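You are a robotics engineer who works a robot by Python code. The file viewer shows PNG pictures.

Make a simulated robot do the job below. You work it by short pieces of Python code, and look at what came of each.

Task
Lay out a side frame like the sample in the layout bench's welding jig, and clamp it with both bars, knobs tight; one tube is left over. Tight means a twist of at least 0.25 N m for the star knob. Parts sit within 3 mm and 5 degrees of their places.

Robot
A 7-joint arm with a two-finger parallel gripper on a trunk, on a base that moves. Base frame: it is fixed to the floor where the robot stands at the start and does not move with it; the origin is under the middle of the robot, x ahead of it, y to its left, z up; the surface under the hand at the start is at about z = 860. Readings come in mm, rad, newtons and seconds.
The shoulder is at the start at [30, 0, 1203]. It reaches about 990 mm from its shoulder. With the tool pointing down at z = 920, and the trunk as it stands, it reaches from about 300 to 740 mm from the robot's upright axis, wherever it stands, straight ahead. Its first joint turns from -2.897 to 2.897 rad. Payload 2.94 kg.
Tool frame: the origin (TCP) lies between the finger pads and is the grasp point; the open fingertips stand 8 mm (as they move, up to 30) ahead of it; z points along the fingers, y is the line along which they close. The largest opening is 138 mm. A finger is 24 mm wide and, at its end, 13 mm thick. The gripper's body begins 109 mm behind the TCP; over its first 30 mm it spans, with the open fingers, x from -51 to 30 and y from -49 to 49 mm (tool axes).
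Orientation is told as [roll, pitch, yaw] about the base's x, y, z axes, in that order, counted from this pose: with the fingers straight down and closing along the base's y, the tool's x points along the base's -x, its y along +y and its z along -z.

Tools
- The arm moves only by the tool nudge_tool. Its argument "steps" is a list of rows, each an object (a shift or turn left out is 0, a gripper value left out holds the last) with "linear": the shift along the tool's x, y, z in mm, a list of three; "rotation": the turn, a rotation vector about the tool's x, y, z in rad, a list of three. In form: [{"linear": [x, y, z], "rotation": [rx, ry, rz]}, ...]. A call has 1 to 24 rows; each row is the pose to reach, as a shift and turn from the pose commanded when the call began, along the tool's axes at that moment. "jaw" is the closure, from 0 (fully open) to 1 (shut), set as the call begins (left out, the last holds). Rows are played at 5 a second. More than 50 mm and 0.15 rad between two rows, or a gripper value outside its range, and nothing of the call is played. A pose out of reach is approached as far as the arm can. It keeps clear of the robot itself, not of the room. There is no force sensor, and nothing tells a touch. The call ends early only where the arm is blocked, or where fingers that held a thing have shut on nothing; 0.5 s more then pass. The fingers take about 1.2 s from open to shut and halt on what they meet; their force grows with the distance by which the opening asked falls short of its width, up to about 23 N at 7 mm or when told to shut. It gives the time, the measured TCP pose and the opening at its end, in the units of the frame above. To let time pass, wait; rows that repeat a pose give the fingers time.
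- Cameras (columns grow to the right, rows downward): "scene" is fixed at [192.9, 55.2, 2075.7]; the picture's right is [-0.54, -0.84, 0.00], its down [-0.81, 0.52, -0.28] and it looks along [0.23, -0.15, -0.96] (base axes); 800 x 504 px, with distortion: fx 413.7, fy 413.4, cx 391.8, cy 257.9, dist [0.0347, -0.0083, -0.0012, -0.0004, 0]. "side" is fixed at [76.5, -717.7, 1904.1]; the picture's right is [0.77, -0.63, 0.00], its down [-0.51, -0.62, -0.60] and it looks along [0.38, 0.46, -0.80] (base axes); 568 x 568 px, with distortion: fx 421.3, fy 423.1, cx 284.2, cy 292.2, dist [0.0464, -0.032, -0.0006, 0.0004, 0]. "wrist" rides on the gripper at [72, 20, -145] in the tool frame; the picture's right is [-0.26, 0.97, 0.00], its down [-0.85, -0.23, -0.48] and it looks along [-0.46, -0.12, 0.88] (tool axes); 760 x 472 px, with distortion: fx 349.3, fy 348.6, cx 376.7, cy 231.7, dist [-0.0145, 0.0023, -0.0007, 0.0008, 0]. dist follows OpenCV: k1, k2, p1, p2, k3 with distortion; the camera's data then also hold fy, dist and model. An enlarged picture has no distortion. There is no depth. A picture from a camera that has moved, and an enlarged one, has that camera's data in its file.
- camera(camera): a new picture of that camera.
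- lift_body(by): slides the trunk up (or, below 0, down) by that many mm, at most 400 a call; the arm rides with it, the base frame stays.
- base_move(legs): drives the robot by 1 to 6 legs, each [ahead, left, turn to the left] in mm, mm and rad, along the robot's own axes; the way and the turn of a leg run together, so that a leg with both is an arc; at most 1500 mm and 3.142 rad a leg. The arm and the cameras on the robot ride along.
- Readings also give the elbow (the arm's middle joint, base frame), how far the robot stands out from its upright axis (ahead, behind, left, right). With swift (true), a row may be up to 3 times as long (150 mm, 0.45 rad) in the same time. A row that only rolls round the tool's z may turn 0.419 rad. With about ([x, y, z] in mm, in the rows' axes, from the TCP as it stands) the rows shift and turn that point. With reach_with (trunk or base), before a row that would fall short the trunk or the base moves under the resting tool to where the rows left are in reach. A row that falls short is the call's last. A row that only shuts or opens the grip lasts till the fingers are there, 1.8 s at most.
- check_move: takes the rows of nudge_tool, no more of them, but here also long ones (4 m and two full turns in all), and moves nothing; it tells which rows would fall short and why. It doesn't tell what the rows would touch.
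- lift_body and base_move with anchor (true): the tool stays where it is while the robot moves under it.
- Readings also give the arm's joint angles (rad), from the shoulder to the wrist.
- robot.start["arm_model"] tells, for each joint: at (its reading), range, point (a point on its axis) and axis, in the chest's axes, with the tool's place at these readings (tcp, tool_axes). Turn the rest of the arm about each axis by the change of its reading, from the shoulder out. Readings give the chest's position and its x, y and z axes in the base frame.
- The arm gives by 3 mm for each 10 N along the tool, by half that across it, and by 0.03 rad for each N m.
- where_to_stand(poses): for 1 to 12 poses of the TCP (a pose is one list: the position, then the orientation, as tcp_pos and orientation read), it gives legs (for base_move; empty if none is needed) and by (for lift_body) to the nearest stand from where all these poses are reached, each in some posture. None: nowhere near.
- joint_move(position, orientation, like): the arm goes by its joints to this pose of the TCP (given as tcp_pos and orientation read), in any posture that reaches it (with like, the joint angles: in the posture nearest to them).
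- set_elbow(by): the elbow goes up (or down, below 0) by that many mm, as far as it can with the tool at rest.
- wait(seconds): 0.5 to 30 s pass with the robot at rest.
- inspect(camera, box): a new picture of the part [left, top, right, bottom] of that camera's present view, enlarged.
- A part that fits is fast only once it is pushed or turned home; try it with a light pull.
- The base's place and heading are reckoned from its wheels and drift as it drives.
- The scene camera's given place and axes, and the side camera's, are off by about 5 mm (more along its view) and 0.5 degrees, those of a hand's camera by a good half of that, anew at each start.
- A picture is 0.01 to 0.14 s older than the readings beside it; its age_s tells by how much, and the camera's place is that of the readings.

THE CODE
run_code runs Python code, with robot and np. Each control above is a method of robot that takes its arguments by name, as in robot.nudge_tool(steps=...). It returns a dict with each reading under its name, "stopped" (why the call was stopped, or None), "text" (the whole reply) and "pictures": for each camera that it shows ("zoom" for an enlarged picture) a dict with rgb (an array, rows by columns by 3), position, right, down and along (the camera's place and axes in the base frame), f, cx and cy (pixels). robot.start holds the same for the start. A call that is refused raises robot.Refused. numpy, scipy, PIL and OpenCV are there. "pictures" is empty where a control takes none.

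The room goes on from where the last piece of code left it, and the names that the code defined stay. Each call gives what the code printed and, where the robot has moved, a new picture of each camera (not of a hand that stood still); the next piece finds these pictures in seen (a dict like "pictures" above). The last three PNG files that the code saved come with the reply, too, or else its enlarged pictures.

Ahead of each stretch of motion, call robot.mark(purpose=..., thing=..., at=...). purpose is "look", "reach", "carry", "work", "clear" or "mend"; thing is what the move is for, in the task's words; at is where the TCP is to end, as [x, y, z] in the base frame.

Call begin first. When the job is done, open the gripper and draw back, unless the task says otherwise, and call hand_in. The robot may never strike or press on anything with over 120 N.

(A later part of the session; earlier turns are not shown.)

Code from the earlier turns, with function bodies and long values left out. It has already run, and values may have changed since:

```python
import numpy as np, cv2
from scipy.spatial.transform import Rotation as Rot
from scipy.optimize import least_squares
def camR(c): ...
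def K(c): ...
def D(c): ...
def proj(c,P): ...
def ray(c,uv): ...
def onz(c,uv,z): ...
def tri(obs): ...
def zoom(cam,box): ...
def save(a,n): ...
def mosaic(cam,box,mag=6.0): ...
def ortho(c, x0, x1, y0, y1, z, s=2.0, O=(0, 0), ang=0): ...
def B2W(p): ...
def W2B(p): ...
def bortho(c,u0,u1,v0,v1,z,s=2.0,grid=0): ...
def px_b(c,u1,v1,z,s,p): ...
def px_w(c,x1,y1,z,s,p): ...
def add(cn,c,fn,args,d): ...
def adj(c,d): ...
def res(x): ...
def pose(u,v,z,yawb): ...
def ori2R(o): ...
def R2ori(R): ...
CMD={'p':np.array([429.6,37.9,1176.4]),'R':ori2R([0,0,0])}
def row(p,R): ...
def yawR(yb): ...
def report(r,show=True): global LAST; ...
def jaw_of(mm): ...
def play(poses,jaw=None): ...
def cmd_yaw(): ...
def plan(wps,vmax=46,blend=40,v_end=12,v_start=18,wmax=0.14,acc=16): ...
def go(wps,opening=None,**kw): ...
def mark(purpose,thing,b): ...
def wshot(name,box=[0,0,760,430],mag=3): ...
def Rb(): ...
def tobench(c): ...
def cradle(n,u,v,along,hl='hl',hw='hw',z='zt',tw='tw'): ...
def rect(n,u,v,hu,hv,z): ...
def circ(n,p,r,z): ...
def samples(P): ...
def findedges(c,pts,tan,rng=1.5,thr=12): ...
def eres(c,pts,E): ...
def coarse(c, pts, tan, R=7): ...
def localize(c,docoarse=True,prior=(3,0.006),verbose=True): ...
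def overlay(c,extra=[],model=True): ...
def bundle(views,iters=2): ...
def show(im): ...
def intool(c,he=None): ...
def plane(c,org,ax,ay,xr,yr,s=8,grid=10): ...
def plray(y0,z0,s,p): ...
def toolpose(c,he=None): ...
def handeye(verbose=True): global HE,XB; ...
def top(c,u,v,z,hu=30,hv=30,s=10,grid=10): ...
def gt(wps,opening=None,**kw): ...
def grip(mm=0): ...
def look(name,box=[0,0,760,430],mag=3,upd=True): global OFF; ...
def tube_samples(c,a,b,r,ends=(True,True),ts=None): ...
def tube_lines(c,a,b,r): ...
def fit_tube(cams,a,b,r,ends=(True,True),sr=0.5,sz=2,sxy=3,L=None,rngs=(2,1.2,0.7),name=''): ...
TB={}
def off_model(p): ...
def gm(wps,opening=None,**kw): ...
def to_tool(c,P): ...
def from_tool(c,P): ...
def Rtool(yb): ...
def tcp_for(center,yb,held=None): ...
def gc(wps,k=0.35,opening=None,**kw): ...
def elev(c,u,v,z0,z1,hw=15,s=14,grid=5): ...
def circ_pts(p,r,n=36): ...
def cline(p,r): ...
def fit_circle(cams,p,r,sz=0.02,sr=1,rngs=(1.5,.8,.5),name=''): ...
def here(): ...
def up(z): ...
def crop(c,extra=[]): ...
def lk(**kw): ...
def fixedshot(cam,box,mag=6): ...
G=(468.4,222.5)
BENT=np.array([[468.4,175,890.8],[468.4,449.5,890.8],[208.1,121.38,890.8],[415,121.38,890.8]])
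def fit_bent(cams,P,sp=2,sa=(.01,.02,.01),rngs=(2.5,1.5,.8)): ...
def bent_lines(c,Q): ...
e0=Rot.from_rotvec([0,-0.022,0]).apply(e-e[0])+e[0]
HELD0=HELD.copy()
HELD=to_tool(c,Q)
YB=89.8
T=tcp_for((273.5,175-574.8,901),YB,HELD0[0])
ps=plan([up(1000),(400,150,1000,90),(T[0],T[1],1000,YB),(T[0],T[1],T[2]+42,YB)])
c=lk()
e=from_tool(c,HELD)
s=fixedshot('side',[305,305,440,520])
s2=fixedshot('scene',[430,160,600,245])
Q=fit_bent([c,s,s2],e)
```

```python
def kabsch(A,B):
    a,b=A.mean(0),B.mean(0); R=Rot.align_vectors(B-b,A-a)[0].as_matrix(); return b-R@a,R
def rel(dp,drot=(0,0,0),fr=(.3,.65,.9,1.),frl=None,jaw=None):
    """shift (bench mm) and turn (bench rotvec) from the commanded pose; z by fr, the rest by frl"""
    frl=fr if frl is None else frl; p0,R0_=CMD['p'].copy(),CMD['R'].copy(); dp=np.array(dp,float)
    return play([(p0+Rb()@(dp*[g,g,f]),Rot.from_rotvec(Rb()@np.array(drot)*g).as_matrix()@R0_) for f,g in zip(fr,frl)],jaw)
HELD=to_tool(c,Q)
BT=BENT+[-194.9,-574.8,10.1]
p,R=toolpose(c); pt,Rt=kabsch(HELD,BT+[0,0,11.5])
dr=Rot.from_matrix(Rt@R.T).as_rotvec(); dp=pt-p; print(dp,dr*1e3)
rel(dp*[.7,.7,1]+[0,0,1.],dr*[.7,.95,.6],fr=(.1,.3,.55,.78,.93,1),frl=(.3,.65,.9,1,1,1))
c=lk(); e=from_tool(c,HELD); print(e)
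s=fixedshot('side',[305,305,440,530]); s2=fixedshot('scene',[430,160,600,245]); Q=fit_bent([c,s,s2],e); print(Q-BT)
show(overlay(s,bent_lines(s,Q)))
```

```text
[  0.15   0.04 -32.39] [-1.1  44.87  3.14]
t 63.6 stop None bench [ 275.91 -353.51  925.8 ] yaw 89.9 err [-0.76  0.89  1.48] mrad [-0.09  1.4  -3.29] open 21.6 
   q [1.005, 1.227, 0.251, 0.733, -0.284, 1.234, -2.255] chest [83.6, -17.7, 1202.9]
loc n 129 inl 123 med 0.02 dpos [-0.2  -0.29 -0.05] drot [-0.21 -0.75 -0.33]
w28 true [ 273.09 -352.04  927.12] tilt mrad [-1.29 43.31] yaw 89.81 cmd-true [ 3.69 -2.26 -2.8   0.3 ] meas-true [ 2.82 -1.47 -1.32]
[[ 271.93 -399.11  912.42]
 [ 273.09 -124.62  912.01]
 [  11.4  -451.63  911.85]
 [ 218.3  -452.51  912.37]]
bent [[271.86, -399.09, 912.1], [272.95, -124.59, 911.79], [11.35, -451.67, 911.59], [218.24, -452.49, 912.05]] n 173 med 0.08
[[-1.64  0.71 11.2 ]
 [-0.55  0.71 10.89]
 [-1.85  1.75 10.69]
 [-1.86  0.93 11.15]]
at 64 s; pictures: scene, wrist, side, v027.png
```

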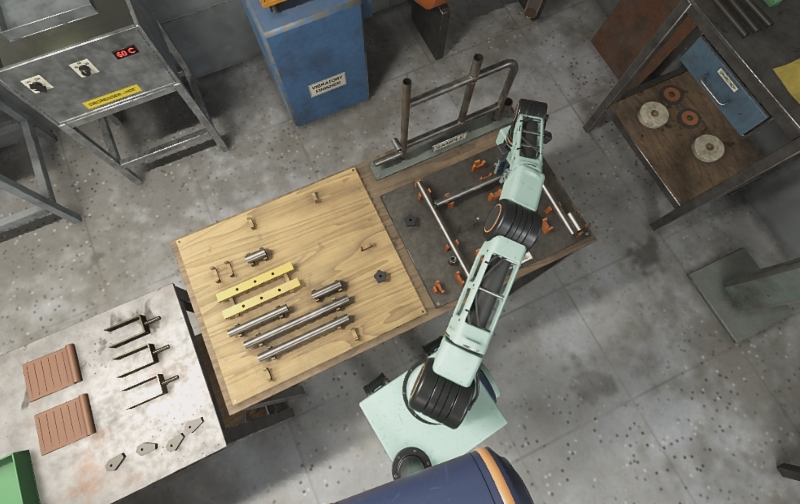

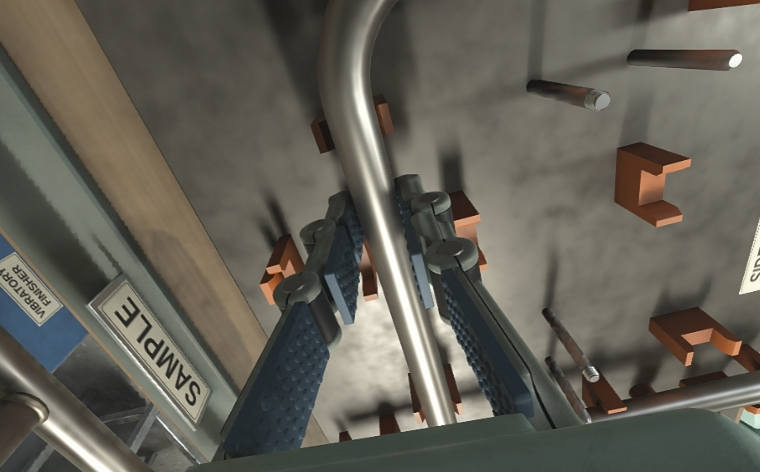

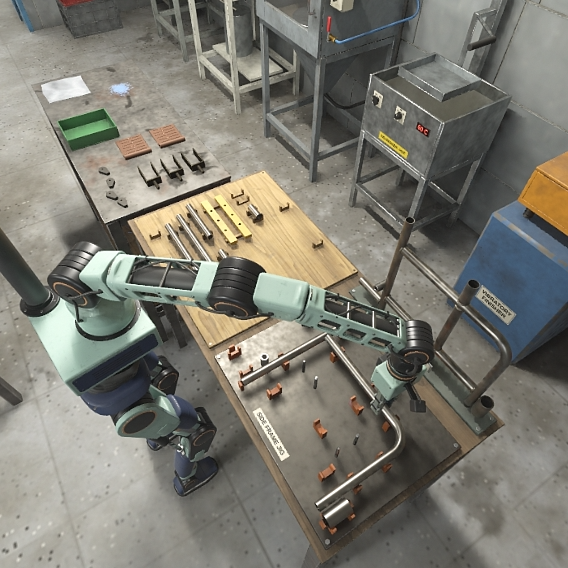

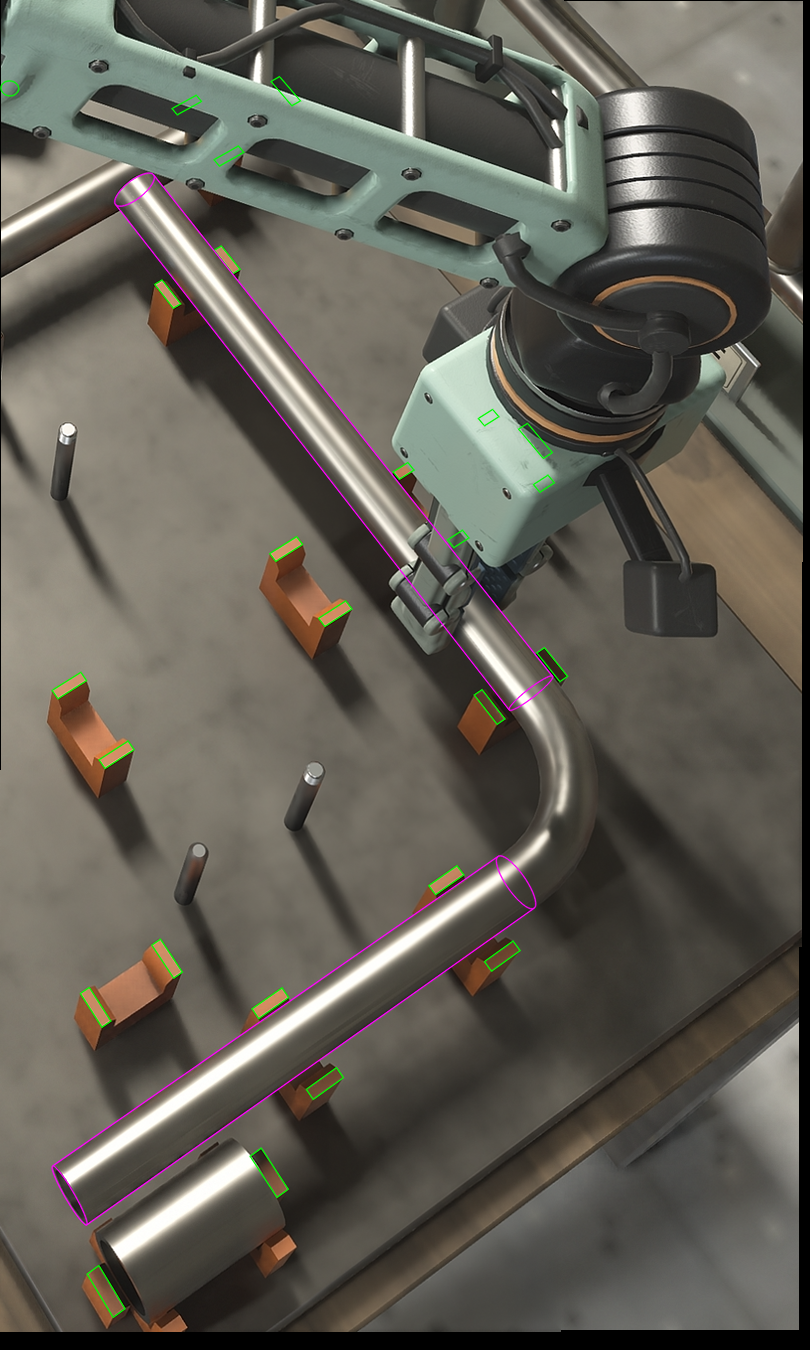

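```python
HELD=to_tool(c,Q)
p,R=toolpose(c); pt,Rt=kabsch(HELD,BT); dr=Rot.from_matrix(Rt@R.T).as_rotvec(); dp=pt-p; print(dp,dr*1e3)
rel(dp*[.8,.8,1]+[0,0,-.5],dr*[0,0,.6],fr=(.25,.55,.82,1),frl=(.8,1,1,1))
c=lk(); e=from_tool(c,HELD); print(e-BT)
if (e-BT)[:2,2].mean()<1:
    mark('clear','bent tube',[274,-352,1000]); grip(34)
c=lk()
s=fixedshot('side',[305,305,440,530]); s2=fixedshot('scene',[430,160,600,245]); Q=fit_bent([c,s,s2],BT); print(Q-BT)
show(overlay(s,bent_lines(s,Q)))
```

```text
[  1.49  -0.73 -11.15] [1.16 2.2  3.97]
t 64.6 stop None bench [ 276.79 -355.62  914.2 ] yaw 90.0 err [-1.27 -0.59  1.53] mrad [-1.71  4.62 -4.68] open 21.6 
   q [1.0, 1.258, 0.25, 0.705, -0.288, 1.234, -2.258] chest [83.5, -17.5, 1202.9]
loc n 106 inl 94 med 0.04 dpos [-0.17  0.21  0.17] drot [ 1.56 -0.77 -0.31]
w29 true [ 273.99 -353.39  915.87] tilt mrad [-1.55 46.29] yaw 89.87 cmd-true [ 3.98 -1.49 -3.2   0.38] meas-true [ 2.8  -2.23 -1.67]
[[-0.74 -0.64 -0.03]
 [ 0.07 -0.64 -0.41]
 [-0.9   0.13  0.25]
 [-0.9  -0.48  0.09]]
t 65.2 stop None bench [ 276.39 -355.67  914.2 ] yaw 90.3 err [-1.67 -0.59  1.53] mrad [-0.97  2.51  0.32] open 34.0 
   q [1.002, 1.257, 0.25, 0.709, -0.288, 1.23, -2.264] chest [83.4, -17.3, 1202.9]
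loc n 92 inl 81 med 0.03 dpos [-0.08  0.29  0.33] drot [ 0.72 -0.19 -0.44]
w30 true [ 273.61 -353.49  915.96] tilt mrad [-1.62 44.86] yaw 90.15 cmd-true [ 4.37 -1.39 -3.29  0.1 ] meas-true [ 2.78 -2.18 -1.76]
bent [[272.81, -400.28, 901.03], [272.93, -125.78, 900.39], [12.49, -453.79, 901.14], [219.39, -453.88, 901.16]] n 174 med 0.06
[[-0.69 -0.48  0.13]
 [-0.57 -0.48 -0.51]
 [-0.71 -0.37  0.24]
 [-0.71 -0.46  0.26]]
at 65 s; pictures: scene, wrist, side, v028.png
```

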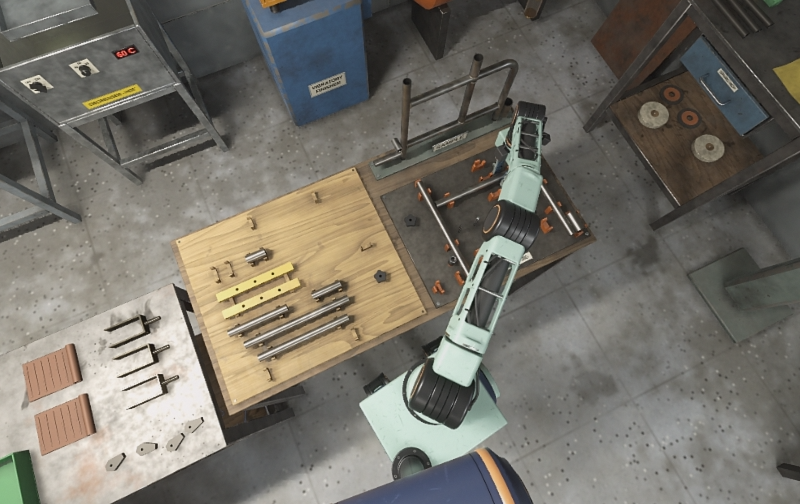

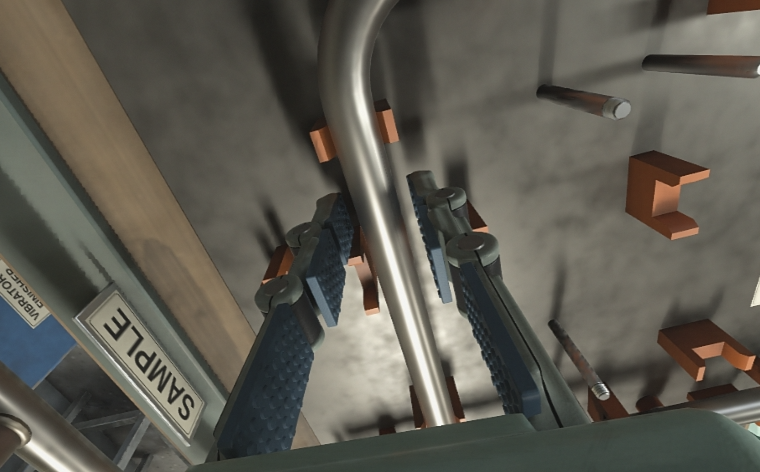

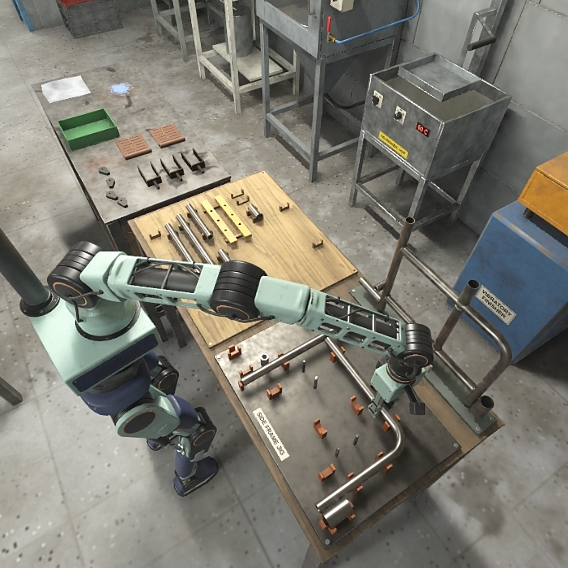

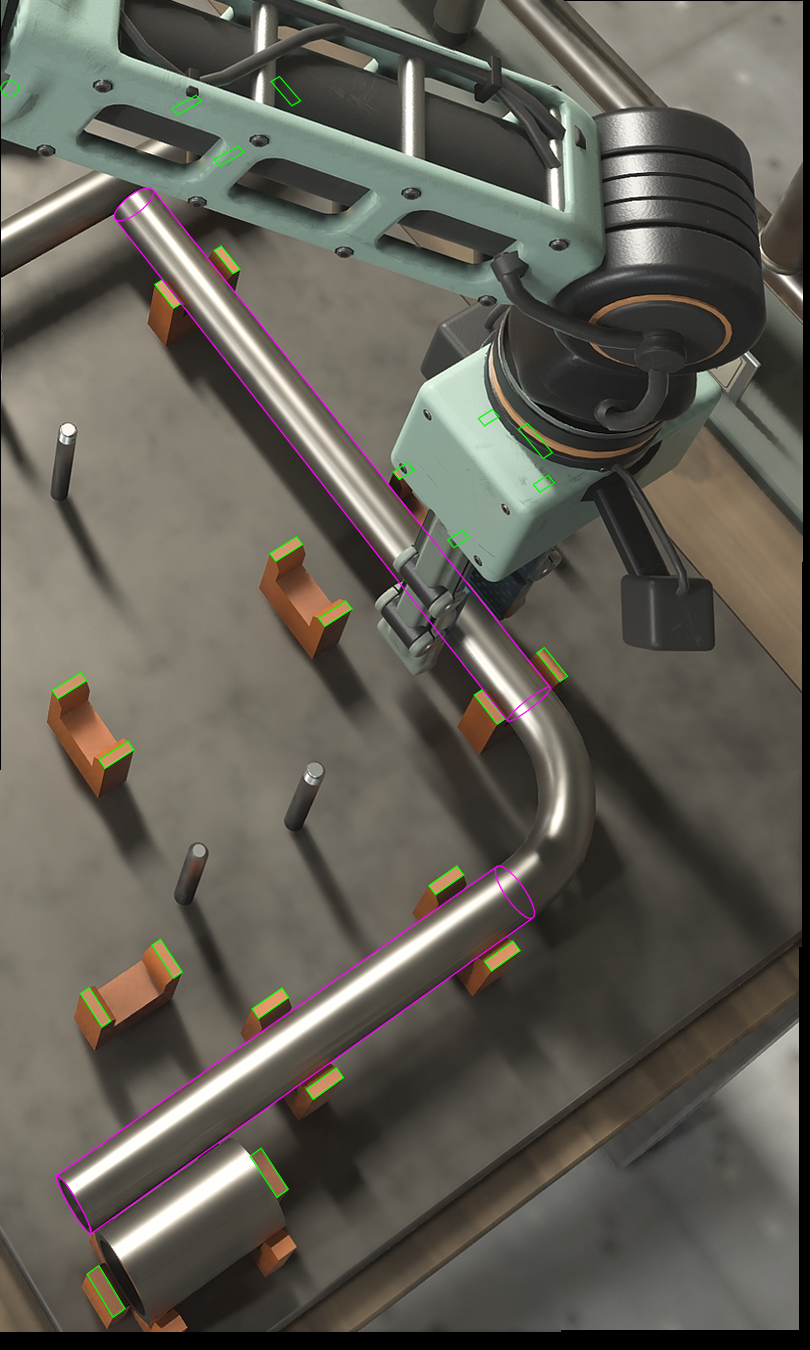

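```python
def pick_tube(n,thing,L,r,op=35,via=[]):
    global HELD,c
    m=(TB[n][:3]+TB[n][3:6])/2; G=m[:2]
    mark('reach',thing,[*G,908])
    gm([up(998)]+via+[(*G,998,90),(*G,942,90)],opening=op,blend=[35]+[120]*len(via)+[35],v_start=12,v_end=7)
    c=lk()
    gc([(*G,908,90)],k=0.4,v_start=12,v_end=7)
    grip(0)
    c=lk(); x=fit_tube([c],(G[0],G[1]-L/2,890.8),(G[0],G[1]+L/2,890.8),r,sr=.02,sz=.3,sxy=1,L=L,name=n)
    HELD=to_tool(c,[x[:3],x[3:6]]); print(HELD)
    assert abs(LAST['opening']-2*r)<2.5
def carry_tube(thing,cen,yb,L,r,via=[]):
    global T,c,YB
    d=HELD[0]-HELD[1]; YB=yb+(np.degrees(np.arctan2(d[1],d[0])) if L>150 else 0)
    T=tcp_for((*cen,900.9),YB); print(T,YB)
    mark('carry',thing,T)
    gm([up(1000)]+via+[(T[0],T[1],1000,YB),(T[0],T[1],T[2]+34,YB)],blend=[45]+[120]*len(via)+[25],v_end=5,acc=12,v_start=12)
    c=lk(); e=from_tool(c,HELD); print(e,e.mean(0)); x=fit_tube([c],e[0],e[1],r,sr=.02,sz=1,L=L,sxy=1)
    crop(c,tube_lines(c,e[0],e[1],r))
def seat_tube(thing,cen,L,r,op,box,mid=13):
    global c
    gc([(T[0],T[1],T[2]+27,YB),(T[0],T[1],T[2]+mid,YB)],k=0.45,blend=2,v_start=6,v_end=5,acc=2)
    c=lk(); e=from_tool(c,HELD); print(e,e.mean(0))
    assert np.abs(e.mean(0)[:2]-cen).max()<2.0 and e[:,2].mean()<903.5+mid
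    gc([(T[0],T[1],T[2]+mid-3,YB),(T[0],T[1],T[2]-0.9,YB)],k=0.8,blend=1,v_start=4,v_end=4,acc=1)
    c=lk(); e=from_tool(c,HELD); print(e,e.mean(0)); x=fit_tube([c],e[0],e[1],r,sr=.02,sz=2,L=L,sxy=1)
    if e[:,2].mean()<901.7 and max(x[2],x[5])<903:
        mark('clear',thing,T+[0,0,80]); grip(op)
        c=lk()
    else: print('NOT SEATED')
    s=fixedshot('side',box); x=fit_tube([c,s],e[0],e[1],r,sr=.02,sz=2,L=L,name='final')
    show(overlay(s,tube_lines(s,x[:3],x[3:6],r),False))
handeye(False)
pick_tube('rail','315 mm tube (lower rail)',315,11)
carry_tube('315 mm tube (lower rail)',(73.5,-283.7),90,315,11)
```

```text
t 70.4 stop None bench [124.78 388.35 942.9 ] yaw 90.2 err [-0.5  -0.98  2.13] mrad [0.12 0.99 0.12] open 34.0 
   q [-0.202, 0.543, 0.393, 2.11, -0.38, 0.557, -0.576] chest [83.3, -17.3, 1202.9]
loc n 164 inl 152 med 0.04 dpos [ 0.1  -0.76  0.07] drot [0.44 1.16 1.07]
w31 true [123.03 389.68 944.21] tilt mrad [0.29 2.39] yaw 90.18 cmd-true [ 2.12 -0.29 -3.45  0.02] meas-true [ 1.74 -1.33 -1.31]
t 71.5 stop None bench [125.95 389.41 905.4 ] yaw 90.2 err [ 0.5  -0.74 -0.48] mrad [0.12 0.99 1.35] open 34.0 
   q [-0.253, 0.63, 0.335, 2.103, -0.433, 0.476, -0.529] chest [83.2, -17.3, 1202.9]
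t 72.0 stop None bench [125.95 389.41 905.4 ] yaw 90.2 err [ 0.5  -0.74 -0.48] mrad [0.12 0.99 1.35] open 22.0 
   q [-0.253, 0.63, 0.335, 2.103, -0.433, 0.475, -0.529] chest [83.3, -17.2, 1202.9]
loc n 133 inl 123 med 0.04 dpos [-0.46 -0.53  0.91] drot [-0.06  1.22  0.36]
w32 true [123.68 390.87 907.52] tilt mrad [-0.21  2.44] yaw 90.14 cmd-true [ 1.69 -0.79 -1.64 -0.01] meas-true [ 2.28 -1.47 -2.12]
rail a [123.36 233.8  890.83] b [123.32 548.8  890.75] mid [123.34 391.3  890.79] L 315.00 r 11.00 n 32 med 0.04
[[ 157.07    0.65   16.72]
 [-157.93   -0.05   16.74]]
[  73.8  -284.13  917.63] 90.12698708336845
t 76.4 stop None bench [  75.31 -287.68  951.9 ] yaw 90.2 err [-1.35 -1.3   1.62] mrad [ 0.12  0.99 -2.09] open 22.0 
   q [1.243, 0.663, 0.154, 1.772, -0.147, 0.719, -2.457] chest [84.0, -19.5, 1202.1]
loc n 134 inl 129 med 0.00 dpos [ 0.09  0.61 -0.33] drot [0.55 1.61 1.2 ]
w33 true [  72.39 -284.88  952.93] tilt mrad [0.4  2.84] yaw 90.18 cmd-true [ 4.1  -1.33 -2.65  0.14] meas-true [ 2.92 -2.8  -1.03]
[[  72.2  -441.94  936.15]
 [  71.89 -126.94  936.26]] [  72.05 -284.44  936.2 ]
 a [  72.15 -441.83  936.14] b [  71.92 -126.83  936.2 ] mid [  72.03 -284.33  936.17] L 315.00 r 11.00 n 31 med 0.02
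at 76 s; pictures: scene, wrist, side, v029.png
```

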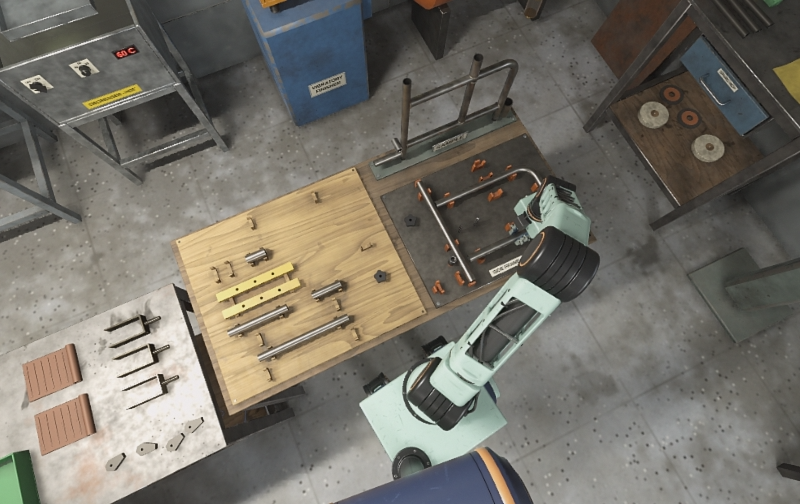

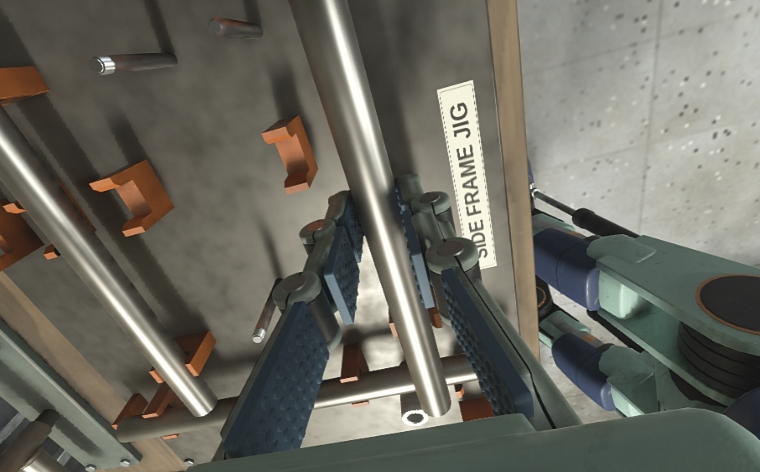

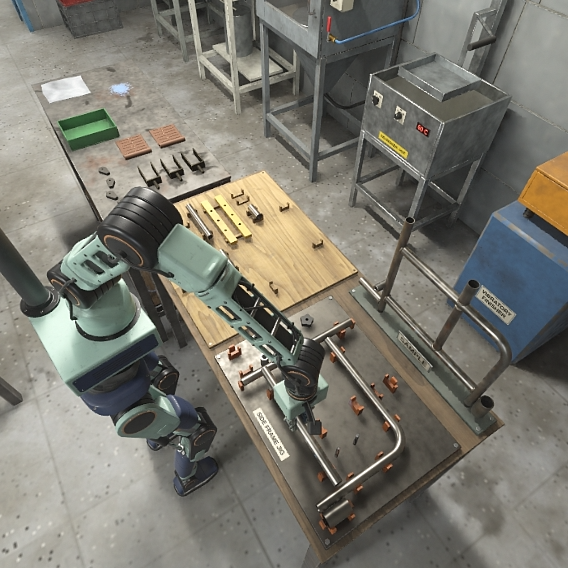

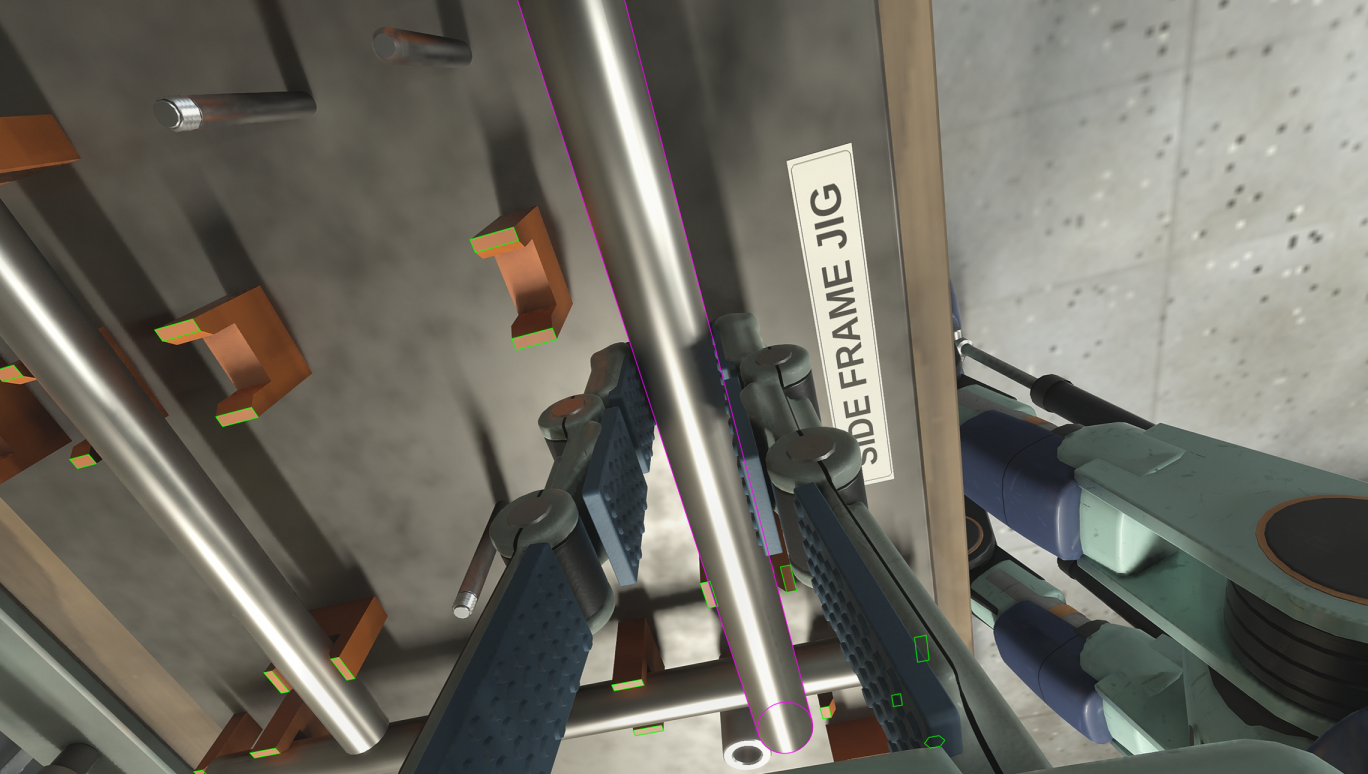

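```python
T[1]-=0.2
seat_tube('315 mm tube (lower rail)',(73.5,-283.9),315,11,34,[225,340,400,540])
```

```text
t 77.5 stop None bench [  77.28 -286.52  930.7 ] yaw 90.2 err [ 0.1  -0.46  2.  ] mrad [ 0.37  2.98 -1.65] open 22.0 
   q [1.234, 0.707, 0.147, 1.77, -0.155, 0.679, -2.447] chest [84.2, -19.6, 1202.1]
loc n 110 inl 105 med 0.00 dpos [-0.17 -0.6  -0.72] drot [0.81 0.32 0.44]
w34 true [  74.34 -284.92  931.38] tilt mrad [0.65 3.54] yaw 90.14 cmd-true [ 2.79 -1.16 -2.68  0.16] meas-true [ 2.94 -1.6  -0.68]
[[  74.02 -441.98  914.56]
 [  73.95 -126.98  914.75]] [  73.98 -284.48  914.65]
t 78.5 stop None bench [  76.34 -286.24  917.4 ] yaw 90.2 err [-0.3  -0.53  3.08] mrad [ 0.12  0.99 -1.56] open 22.0 
   q [1.23, 0.731, 0.143, 1.773, -0.161, 0.649, -2.442] chest [84.1, -19.4, 1202.1]
loc n 91 inl 91 med 0.00 dpos [ 0.53  0.26 -1.14] drot [0.63 1.87 0.61]
w35 true [  73.85 -283.79  917.62] tilt mrad [0.47 3.09] yaw 90.15 cmd-true [ 2.71 -1.88 -3.31  0.15] meas-true [ 2.49 -2.44 -0.22]
[[  73.57 -440.85  900.83]
 [  73.44 -125.85  900.96]] [  73.51 -283.35  900.89]
 a [  73.54 -440.74  900.99] b [  73.45 -125.74  900.95] mid [  73.49 -283.24  900.97] L 315.00 r 11.00 n 32 med 0.04
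t 79.3 stop None bench [  76.96 -286.36  914.7 ] yaw 90.2 err [ 0.3  -0.73  0.38] mrad [ 0.12  0.99 -1.56] open 34.5 
   q [1.23, 0.735, 0.143, 1.773, -0.161, 0.648, -2.442] chest [84.0, -19.3, 1202.1]
loc n 90 inl 90 med 0.00 dpos [-0.27  0.42  0.45] drot [0.52 1.34 0.88]
w36 true [  73.73 -283.78  916.51] tilt mrad [0.37 2.57] yaw 90.17 cmd-true [ 2.84 -1.9  -2.19  0.13] meas-true [ 3.23 -2.58 -1.81]
final a [  73.56 -440.68  900.81] b [  73.27 -125.69  900.92] mid [  73.42 -283.19  900.86] L 315.00 r 11.00 n 77 med 0.05
at 79 s; pictures: scene, wrist, side, v030.png
```

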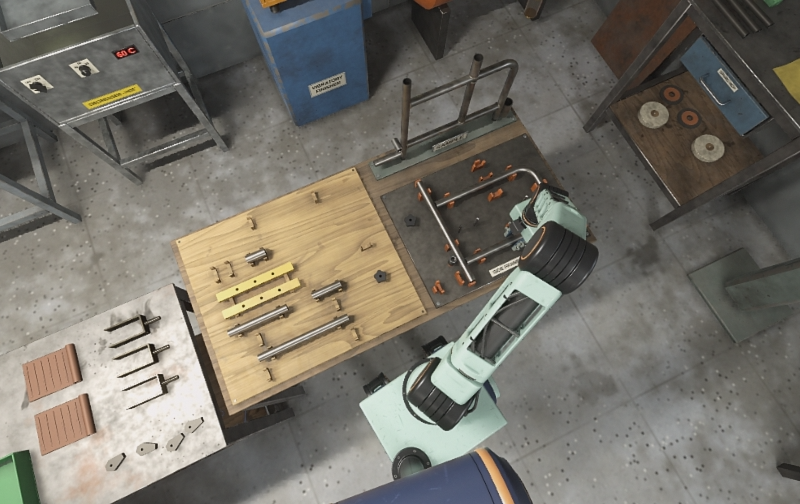

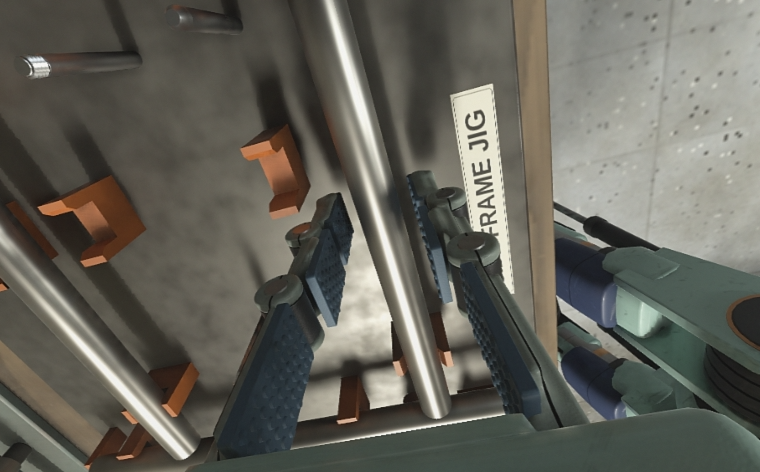

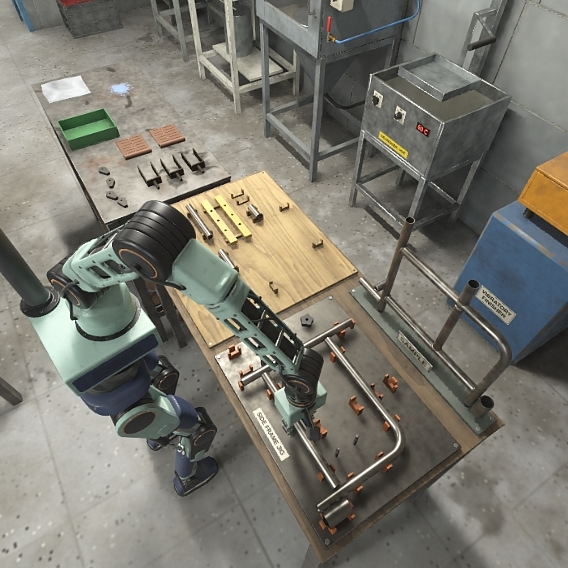

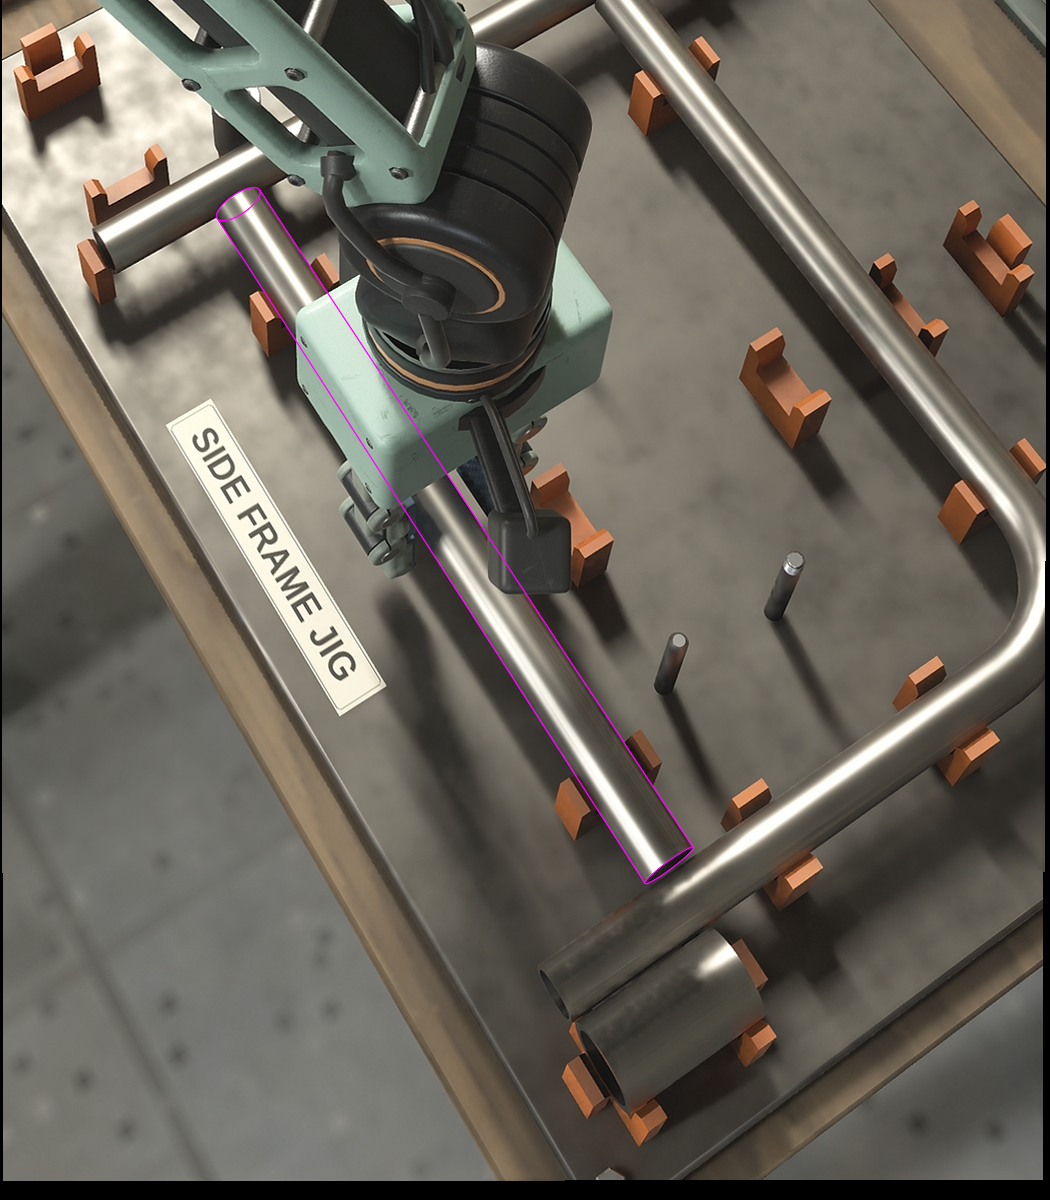

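```python
handeye(False)
pick_tube('strut','175 mm tube (strut)',175,11)
carry_tube('175 mm tube (strut)',(173.2,-313.4),0,175,11)
```

```text
t 84.2 stop None bench [172.92 490.23 937.9 ] yaw 90.2 err [-1.94  1.19 -2.9 ] mrad [0.12 0.99 0.12] open 34.5 
   q [-0.356, 0.744, 0.379, 1.723, -0.375, 0.749, -0.525] chest [84.0, -19.3, 1202.1]
loc n 159 inl 153 med 0.05 dpos [1.01 0.45 0.24] drot [-0.98  1.75  0.43]
w37 true [172.18 492.45 939.23] tilt mrad [-1.01  3.11] yaw 90.14 cmd-true [ 2.82 -3.15  1.57  0.06] meas-true [ 0.74 -2.22 -1.33]
t 85.0 stop None bench [174.09 488.97 908.3 ] yaw 90.2 err [-1.42  0.36  0.39] mrad [0.12 0.99 1.09] open 34.5 
   q [-0.372, 0.801, 0.354, 1.723, -0.398, 0.691, -0.511] chest [83.9, -19.3, 1202.1]
t 85.5 stop None bench [174.28 489.   908.3 ] yaw 90.2 err [-1.22  0.36  0.39] mrad [0.12 0.99 1.09] open 21.9 
   q [-0.372, 0.801, 0.353, 1.723, -0.398, 0.691, -0.511] chest [84.0, -19.3, 1202.1]
loc n 139 inl 132 med 0.04 dpos [ 0.47 -0.   -0.96] drot [0.05 0.7  0.26]
w38 true [173.15 490.91 908.53] tilt mrad [0.02 2.06] yaw 90.13 cmd-true [ 2.39 -2.11 -0.62  0.02] meas-true [ 1.14 -1.91 -0.23]
strut a [172.92 403.89 890.83] b [172.73 578.89 890.68] mid [172.82 491.39 890.76] L 175.00 r 11.00 n 44 med 0.04
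[[ 87.02   0.39  17.7 ]
 [-87.98   0.19  17.85]]
[ 172.72 -313.69  918.67] 0.06699873848858444
t 90.5 stop None bench [ 173.9  -314.67  952.  ] yaw 0.3 err [-1.47  1.12  0.55] mrad [-0.87  1.11 -0.25] open 21.9 
   q [0.941, 0.836, -0.105, 1.421, 0.096, 0.89, -0.948] chest [84.0, -19.5, 1202.1]
loc n 181 inl 177 med 0.01 dpos [ 0.05 -0.39 -0.1 ] drot [ 0.35  1.74 -0.17]
w39 true [ 170.92 -313.11  952.99] tilt mrad [-0.68  3.1 ] yaw 0.15 cmd-true [ 4.58 -2.48 -1.54  0.12] meas-true [ 2.99 -1.55 -0.99]
[[  83.84 -312.96  935.56]
 [ 258.84 -312.71  934.87]] [ 171.34 -312.83  935.22]
 a [  83.8  -313.06  934.83] b [ 258.8  -312.73  934.96] mid [ 171.3 -312.9  934.9] L 175.00 r 10.99 n 44 med 0.04
at 91 s; pictures: scene, wrist, side, v031.png
```

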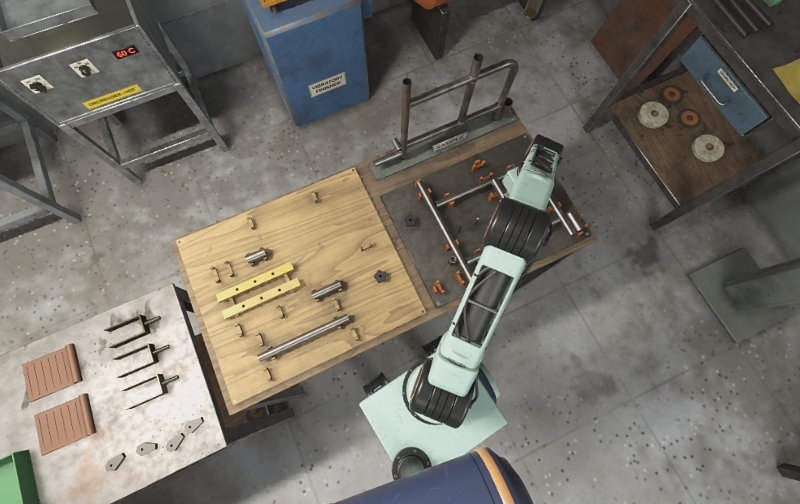

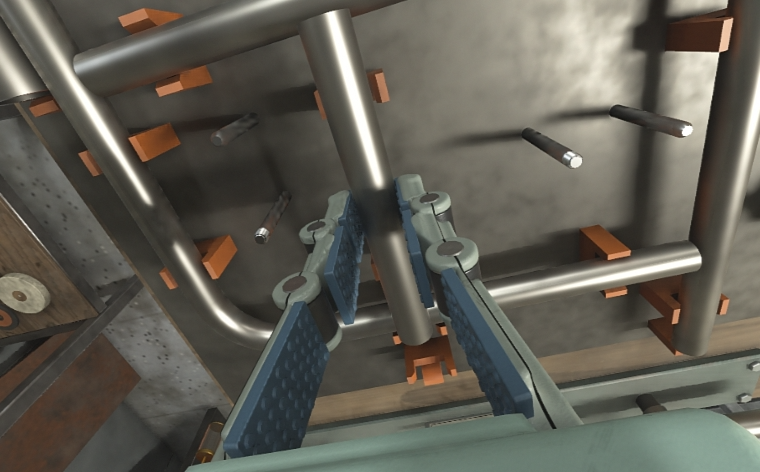

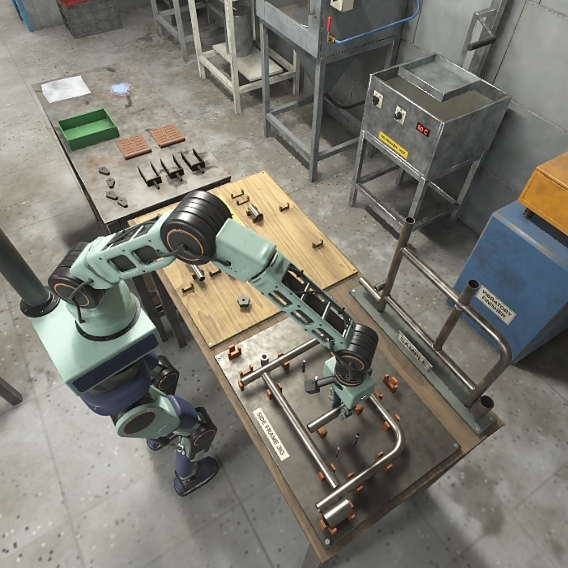

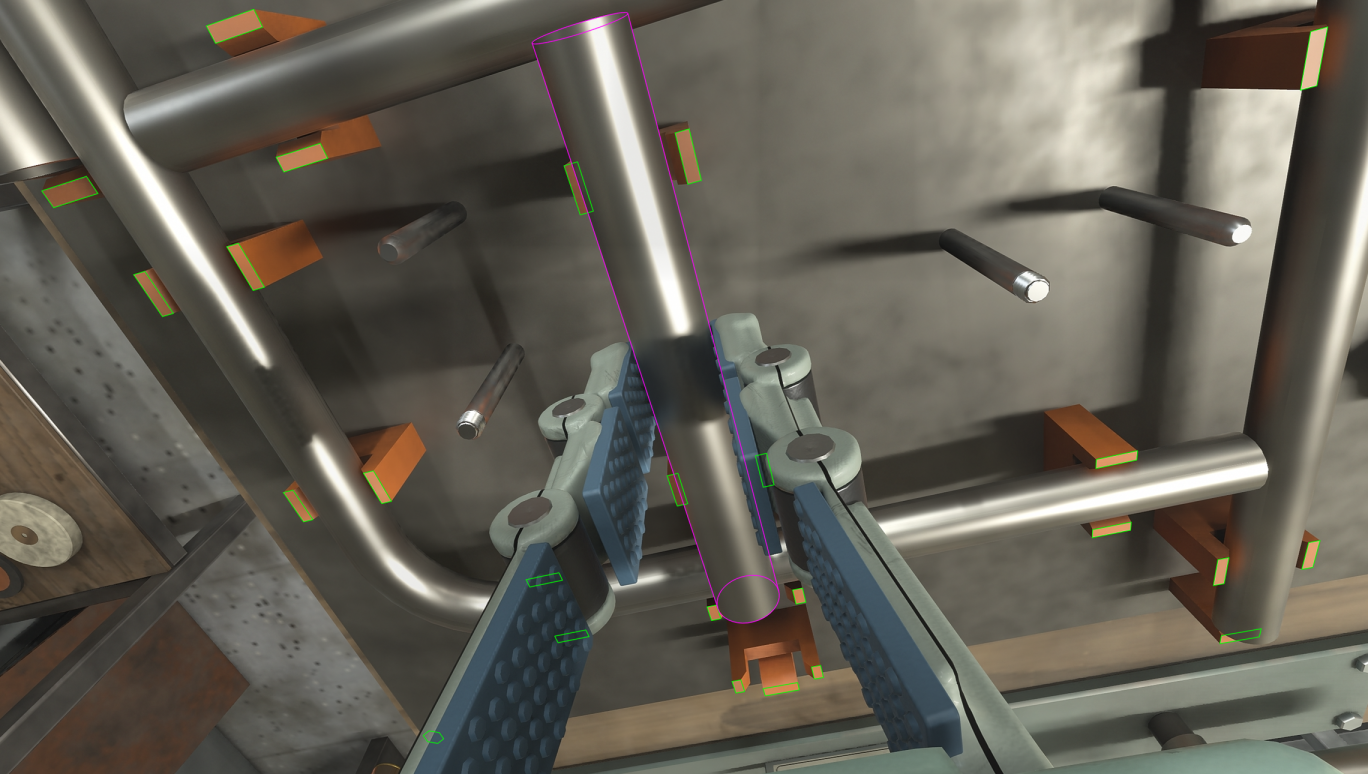

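```python
seat_tube('175 mm tube (strut)',(173.2,-313.4),175,11,34,[295,365,405,460])
```

```text
t 91.7 stop None bench [ 174.24 -315.73  931.2 ] yaw 0.3 err [-2.04  0.38  0.89] mrad [0.12 0.99 0.4 ] open 21.9 
   q [0.944, 0.876, -0.101, 1.414, 0.099, 0.859, -0.949] chest [84.0, -19.5, 1202.1]
loc n 175 inl 171 med 0.05 dpos [ 0.31 -0.84  0.04] drot [0.02 1.67 0.02]
w40 true [ 171.52 -314.66  932.35] tilt mrad [-0.01  3.03] yaw 0.16 cmd-true [ 4.79 -1.19 -2.04  0.07] meas-true [ 2.72 -1.07 -1.15]
[[  84.45 -314.52  914.91]
 [ 259.45 -314.23  914.23]] [ 171.95 -314.37  914.57]
t 92.9 stop None bench [ 176.3  -315.27  917.8 ] yaw 0.3 err [-0.84 -0.14  1.9 ] mrad [-1.11 -0.87  1.57] open 21.9 
   q [0.944, 0.899, -0.098, 1.414, 0.101, 0.833, -0.949] chest [83.9, -19.3, 1202.1]
loc n 159 inl 154 med 0.01 dpos [-0.5  -0.48 -0.2 ] drot [-0.2   1.22 -0.12]
w41 true [ 172.82 -313.88  918.74] tilt mrad [-1.23  0.58] yaw 0.15 cmd-true [ 4.29 -1.14 -2.84  0.01] meas-true [ 3.47 -1.38 -0.94]
[[  85.8  -313.75  901.09]
 [ 260.79 -313.49  900.83]] [ 173.29 -313.62  900.96]
 a [  85.57 -314.01  899.69] b [ 260.57 -313.44  901.15] mid [ 173.07 -313.72  900.42] L 175.00 r 10.99 n 45 med 0.07
t 93.4 stop None bench [ 176.3  -316.07  917.3 ] yaw 0.3 err [-0.94 -0.94  1.4 ] mrad [-1.11 -0.87  1.57] open 34.8 
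   q [0.944, 0.901, -0.098, 1.414, 0.101, 0.831, -0.949] chest [84.0, -19.3, 1202.1]
loc n 173 inl 173 med 0.01 dpos [-0.52  0.37 -0.72] drot [-0.18  1.49 -0.05]
w42 true [ 172.77 -313.83  917.7 ] tilt mrad [-1.21  0.85] yaw 0.16 cmd-true [ 4.34 -1.19 -1.8   0.01] meas-true [ 3.53 -2.24 -0.4 ]
final a [  85.61 -313.94  900.75] b [ 260.62 -313.69  900.9 ] mid [ 173.11 -313.81  900.82] L 175.01 r 10.99 n 78 med 0.06
at 93 s; pictures: scene, wrist, side, v032.png
```

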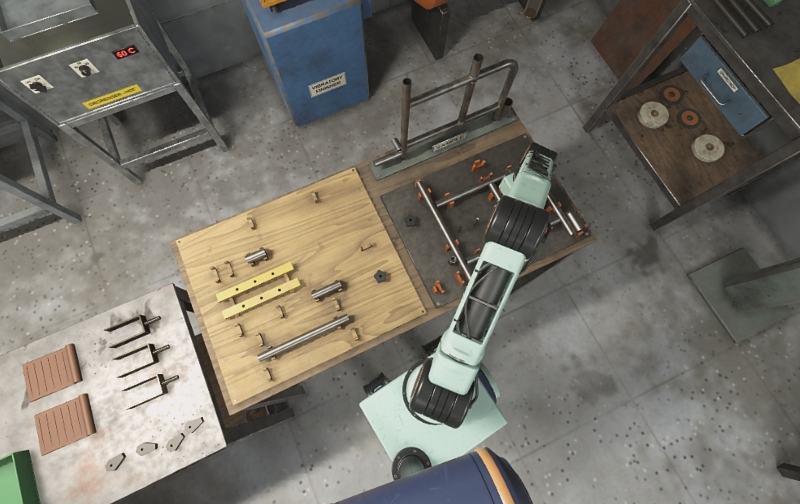

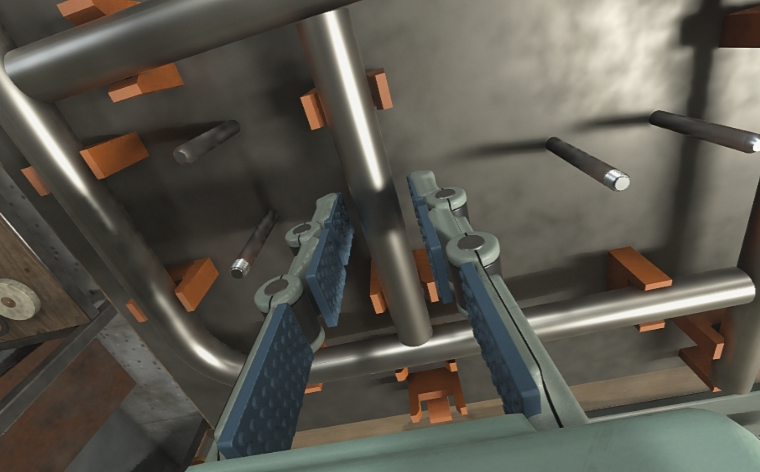

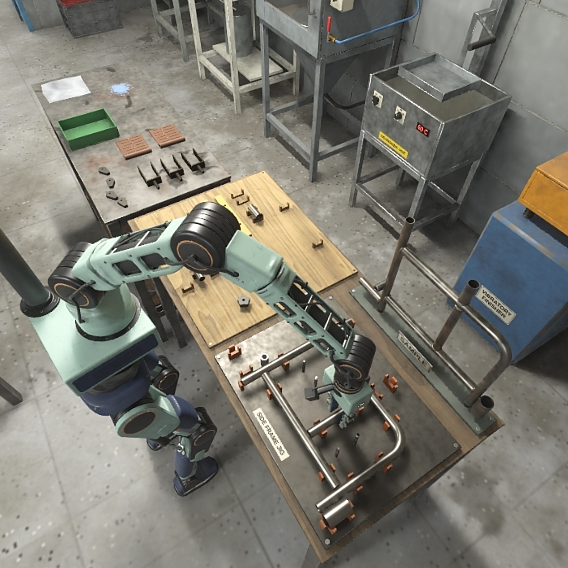

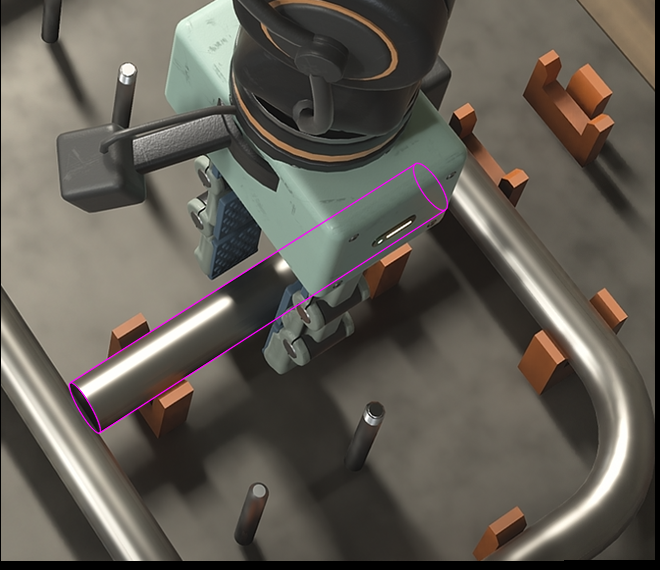

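```python
handeye(False)
TB['socket'][:6]=[358.4,401.7,890.8,358.4,460.7,890.8]
pick_tube('socket','short socket tube',59,12.5,op=40)
carry_tube('short socket tube',(315.1,-313.4),0,59,12.5)
```

```text
t 98.1 stop None bench [359.19 429.23 941.5 ] yaw 89.9 err [-0.83 -0.24  0.55] mrad [-1.12 -0.87 -4.88] open 40.2 
   q [-0.195, 0.998, 0.309, 1.169, -0.305, 1.018, -0.913] chest [83.9, -19.3, 1202.1]
loc n 129 inl 127 med 0.05 dpos [-0.01  0.54 -0.18] drot [ 0.39 -0.66  0.03]
w43 true [357.7  431.46 942.41] tilt mrad [-0.65 -1.22] yaw 89.82 cmd-true [ 2.29 -1.88 -1.47  0.38] meas-true [ 1.5  -2.23 -0.91]
t 98.9 stop None bench [360.72 429.12 907.5 ] yaw 90.2 err [ 0.39 -0.4   0.72] mrad [-1.11 -0.87 -1.13] open 40.2 
   q [-0.199, 1.054, 0.298, 1.162, -0.316, 0.967, -0.915] chest [84.0, -19.3, 1202.1]
t 99.6 stop None bench [360.62 429.11 907.3 ] yaw 90.2 err [ 0.29 -0.4   0.52] mrad [-1.11 -0.87 -1.13] open 24.8 
   q [-0.199, 1.054, 0.298, 1.164, -0.318, 0.967, -0.915] chest [84.0, -19.3, 1202.1]
loc n 126 inl 118 med 0.05 dpos [-0.01 -0.5  -0.02] drot [ 0.06 -1.05  0.61]
w44 true [359.12 430.26 908.35] tilt mrad [-0.97 -1.62] yaw 90.14 cmd-true [ 1.16 -0.79 -1.57  0.13] meas-true [ 1.5  -1.15 -1.05]
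socket a [358.92 401.89 890.96] b [359.01 460.87 890.37] mid [358.97 431.38 890.67] L 58.98 r 12.50 n 50 med 0.04
[[ 28.35   0.3   17.42]
 [-30.63   0.06  17.95]]
[ 313.96 -313.58  918.58] 0
t 104.5 stop None bench [ 316.43 -316.21  951.  ] yaw 0.3 err [-0.54 -0.86 -0.48] mrad [-10.92   1.34   1.92] open 24.8 
   q [0.822, 1.154, -0.065, 0.785, 0.056, 1.197, -0.747] chest [83.9, -19.3, 1202.1]
loc n 112 inl 104 med 0.02 dpos [-0.17 -1.11 -0.42] drot [3.3  0.81 0.3 ]
w45 true [ 313.24 -315.12  951.56] tilt mrad [-7.74  1.2 ] yaw 0.23 cmd-true [ 3.62 -0.17 -0.07 -0.03] meas-true [ 3.19 -1.09 -0.56]
[[ 284.87 -315.06  934.18]
 [ 343.85 -315.07  933.57]] [ 314.36 -315.07  933.87]
 a [ 285.14 -315.25  933.4 ] b [ 344.14 -315.13  933.16] mid [ 314.64 -315.19  933.28] L 59.00 r 12.49 n 50 med 0.08
at 104 s; pictures: scene, wrist, side, v033.png
```

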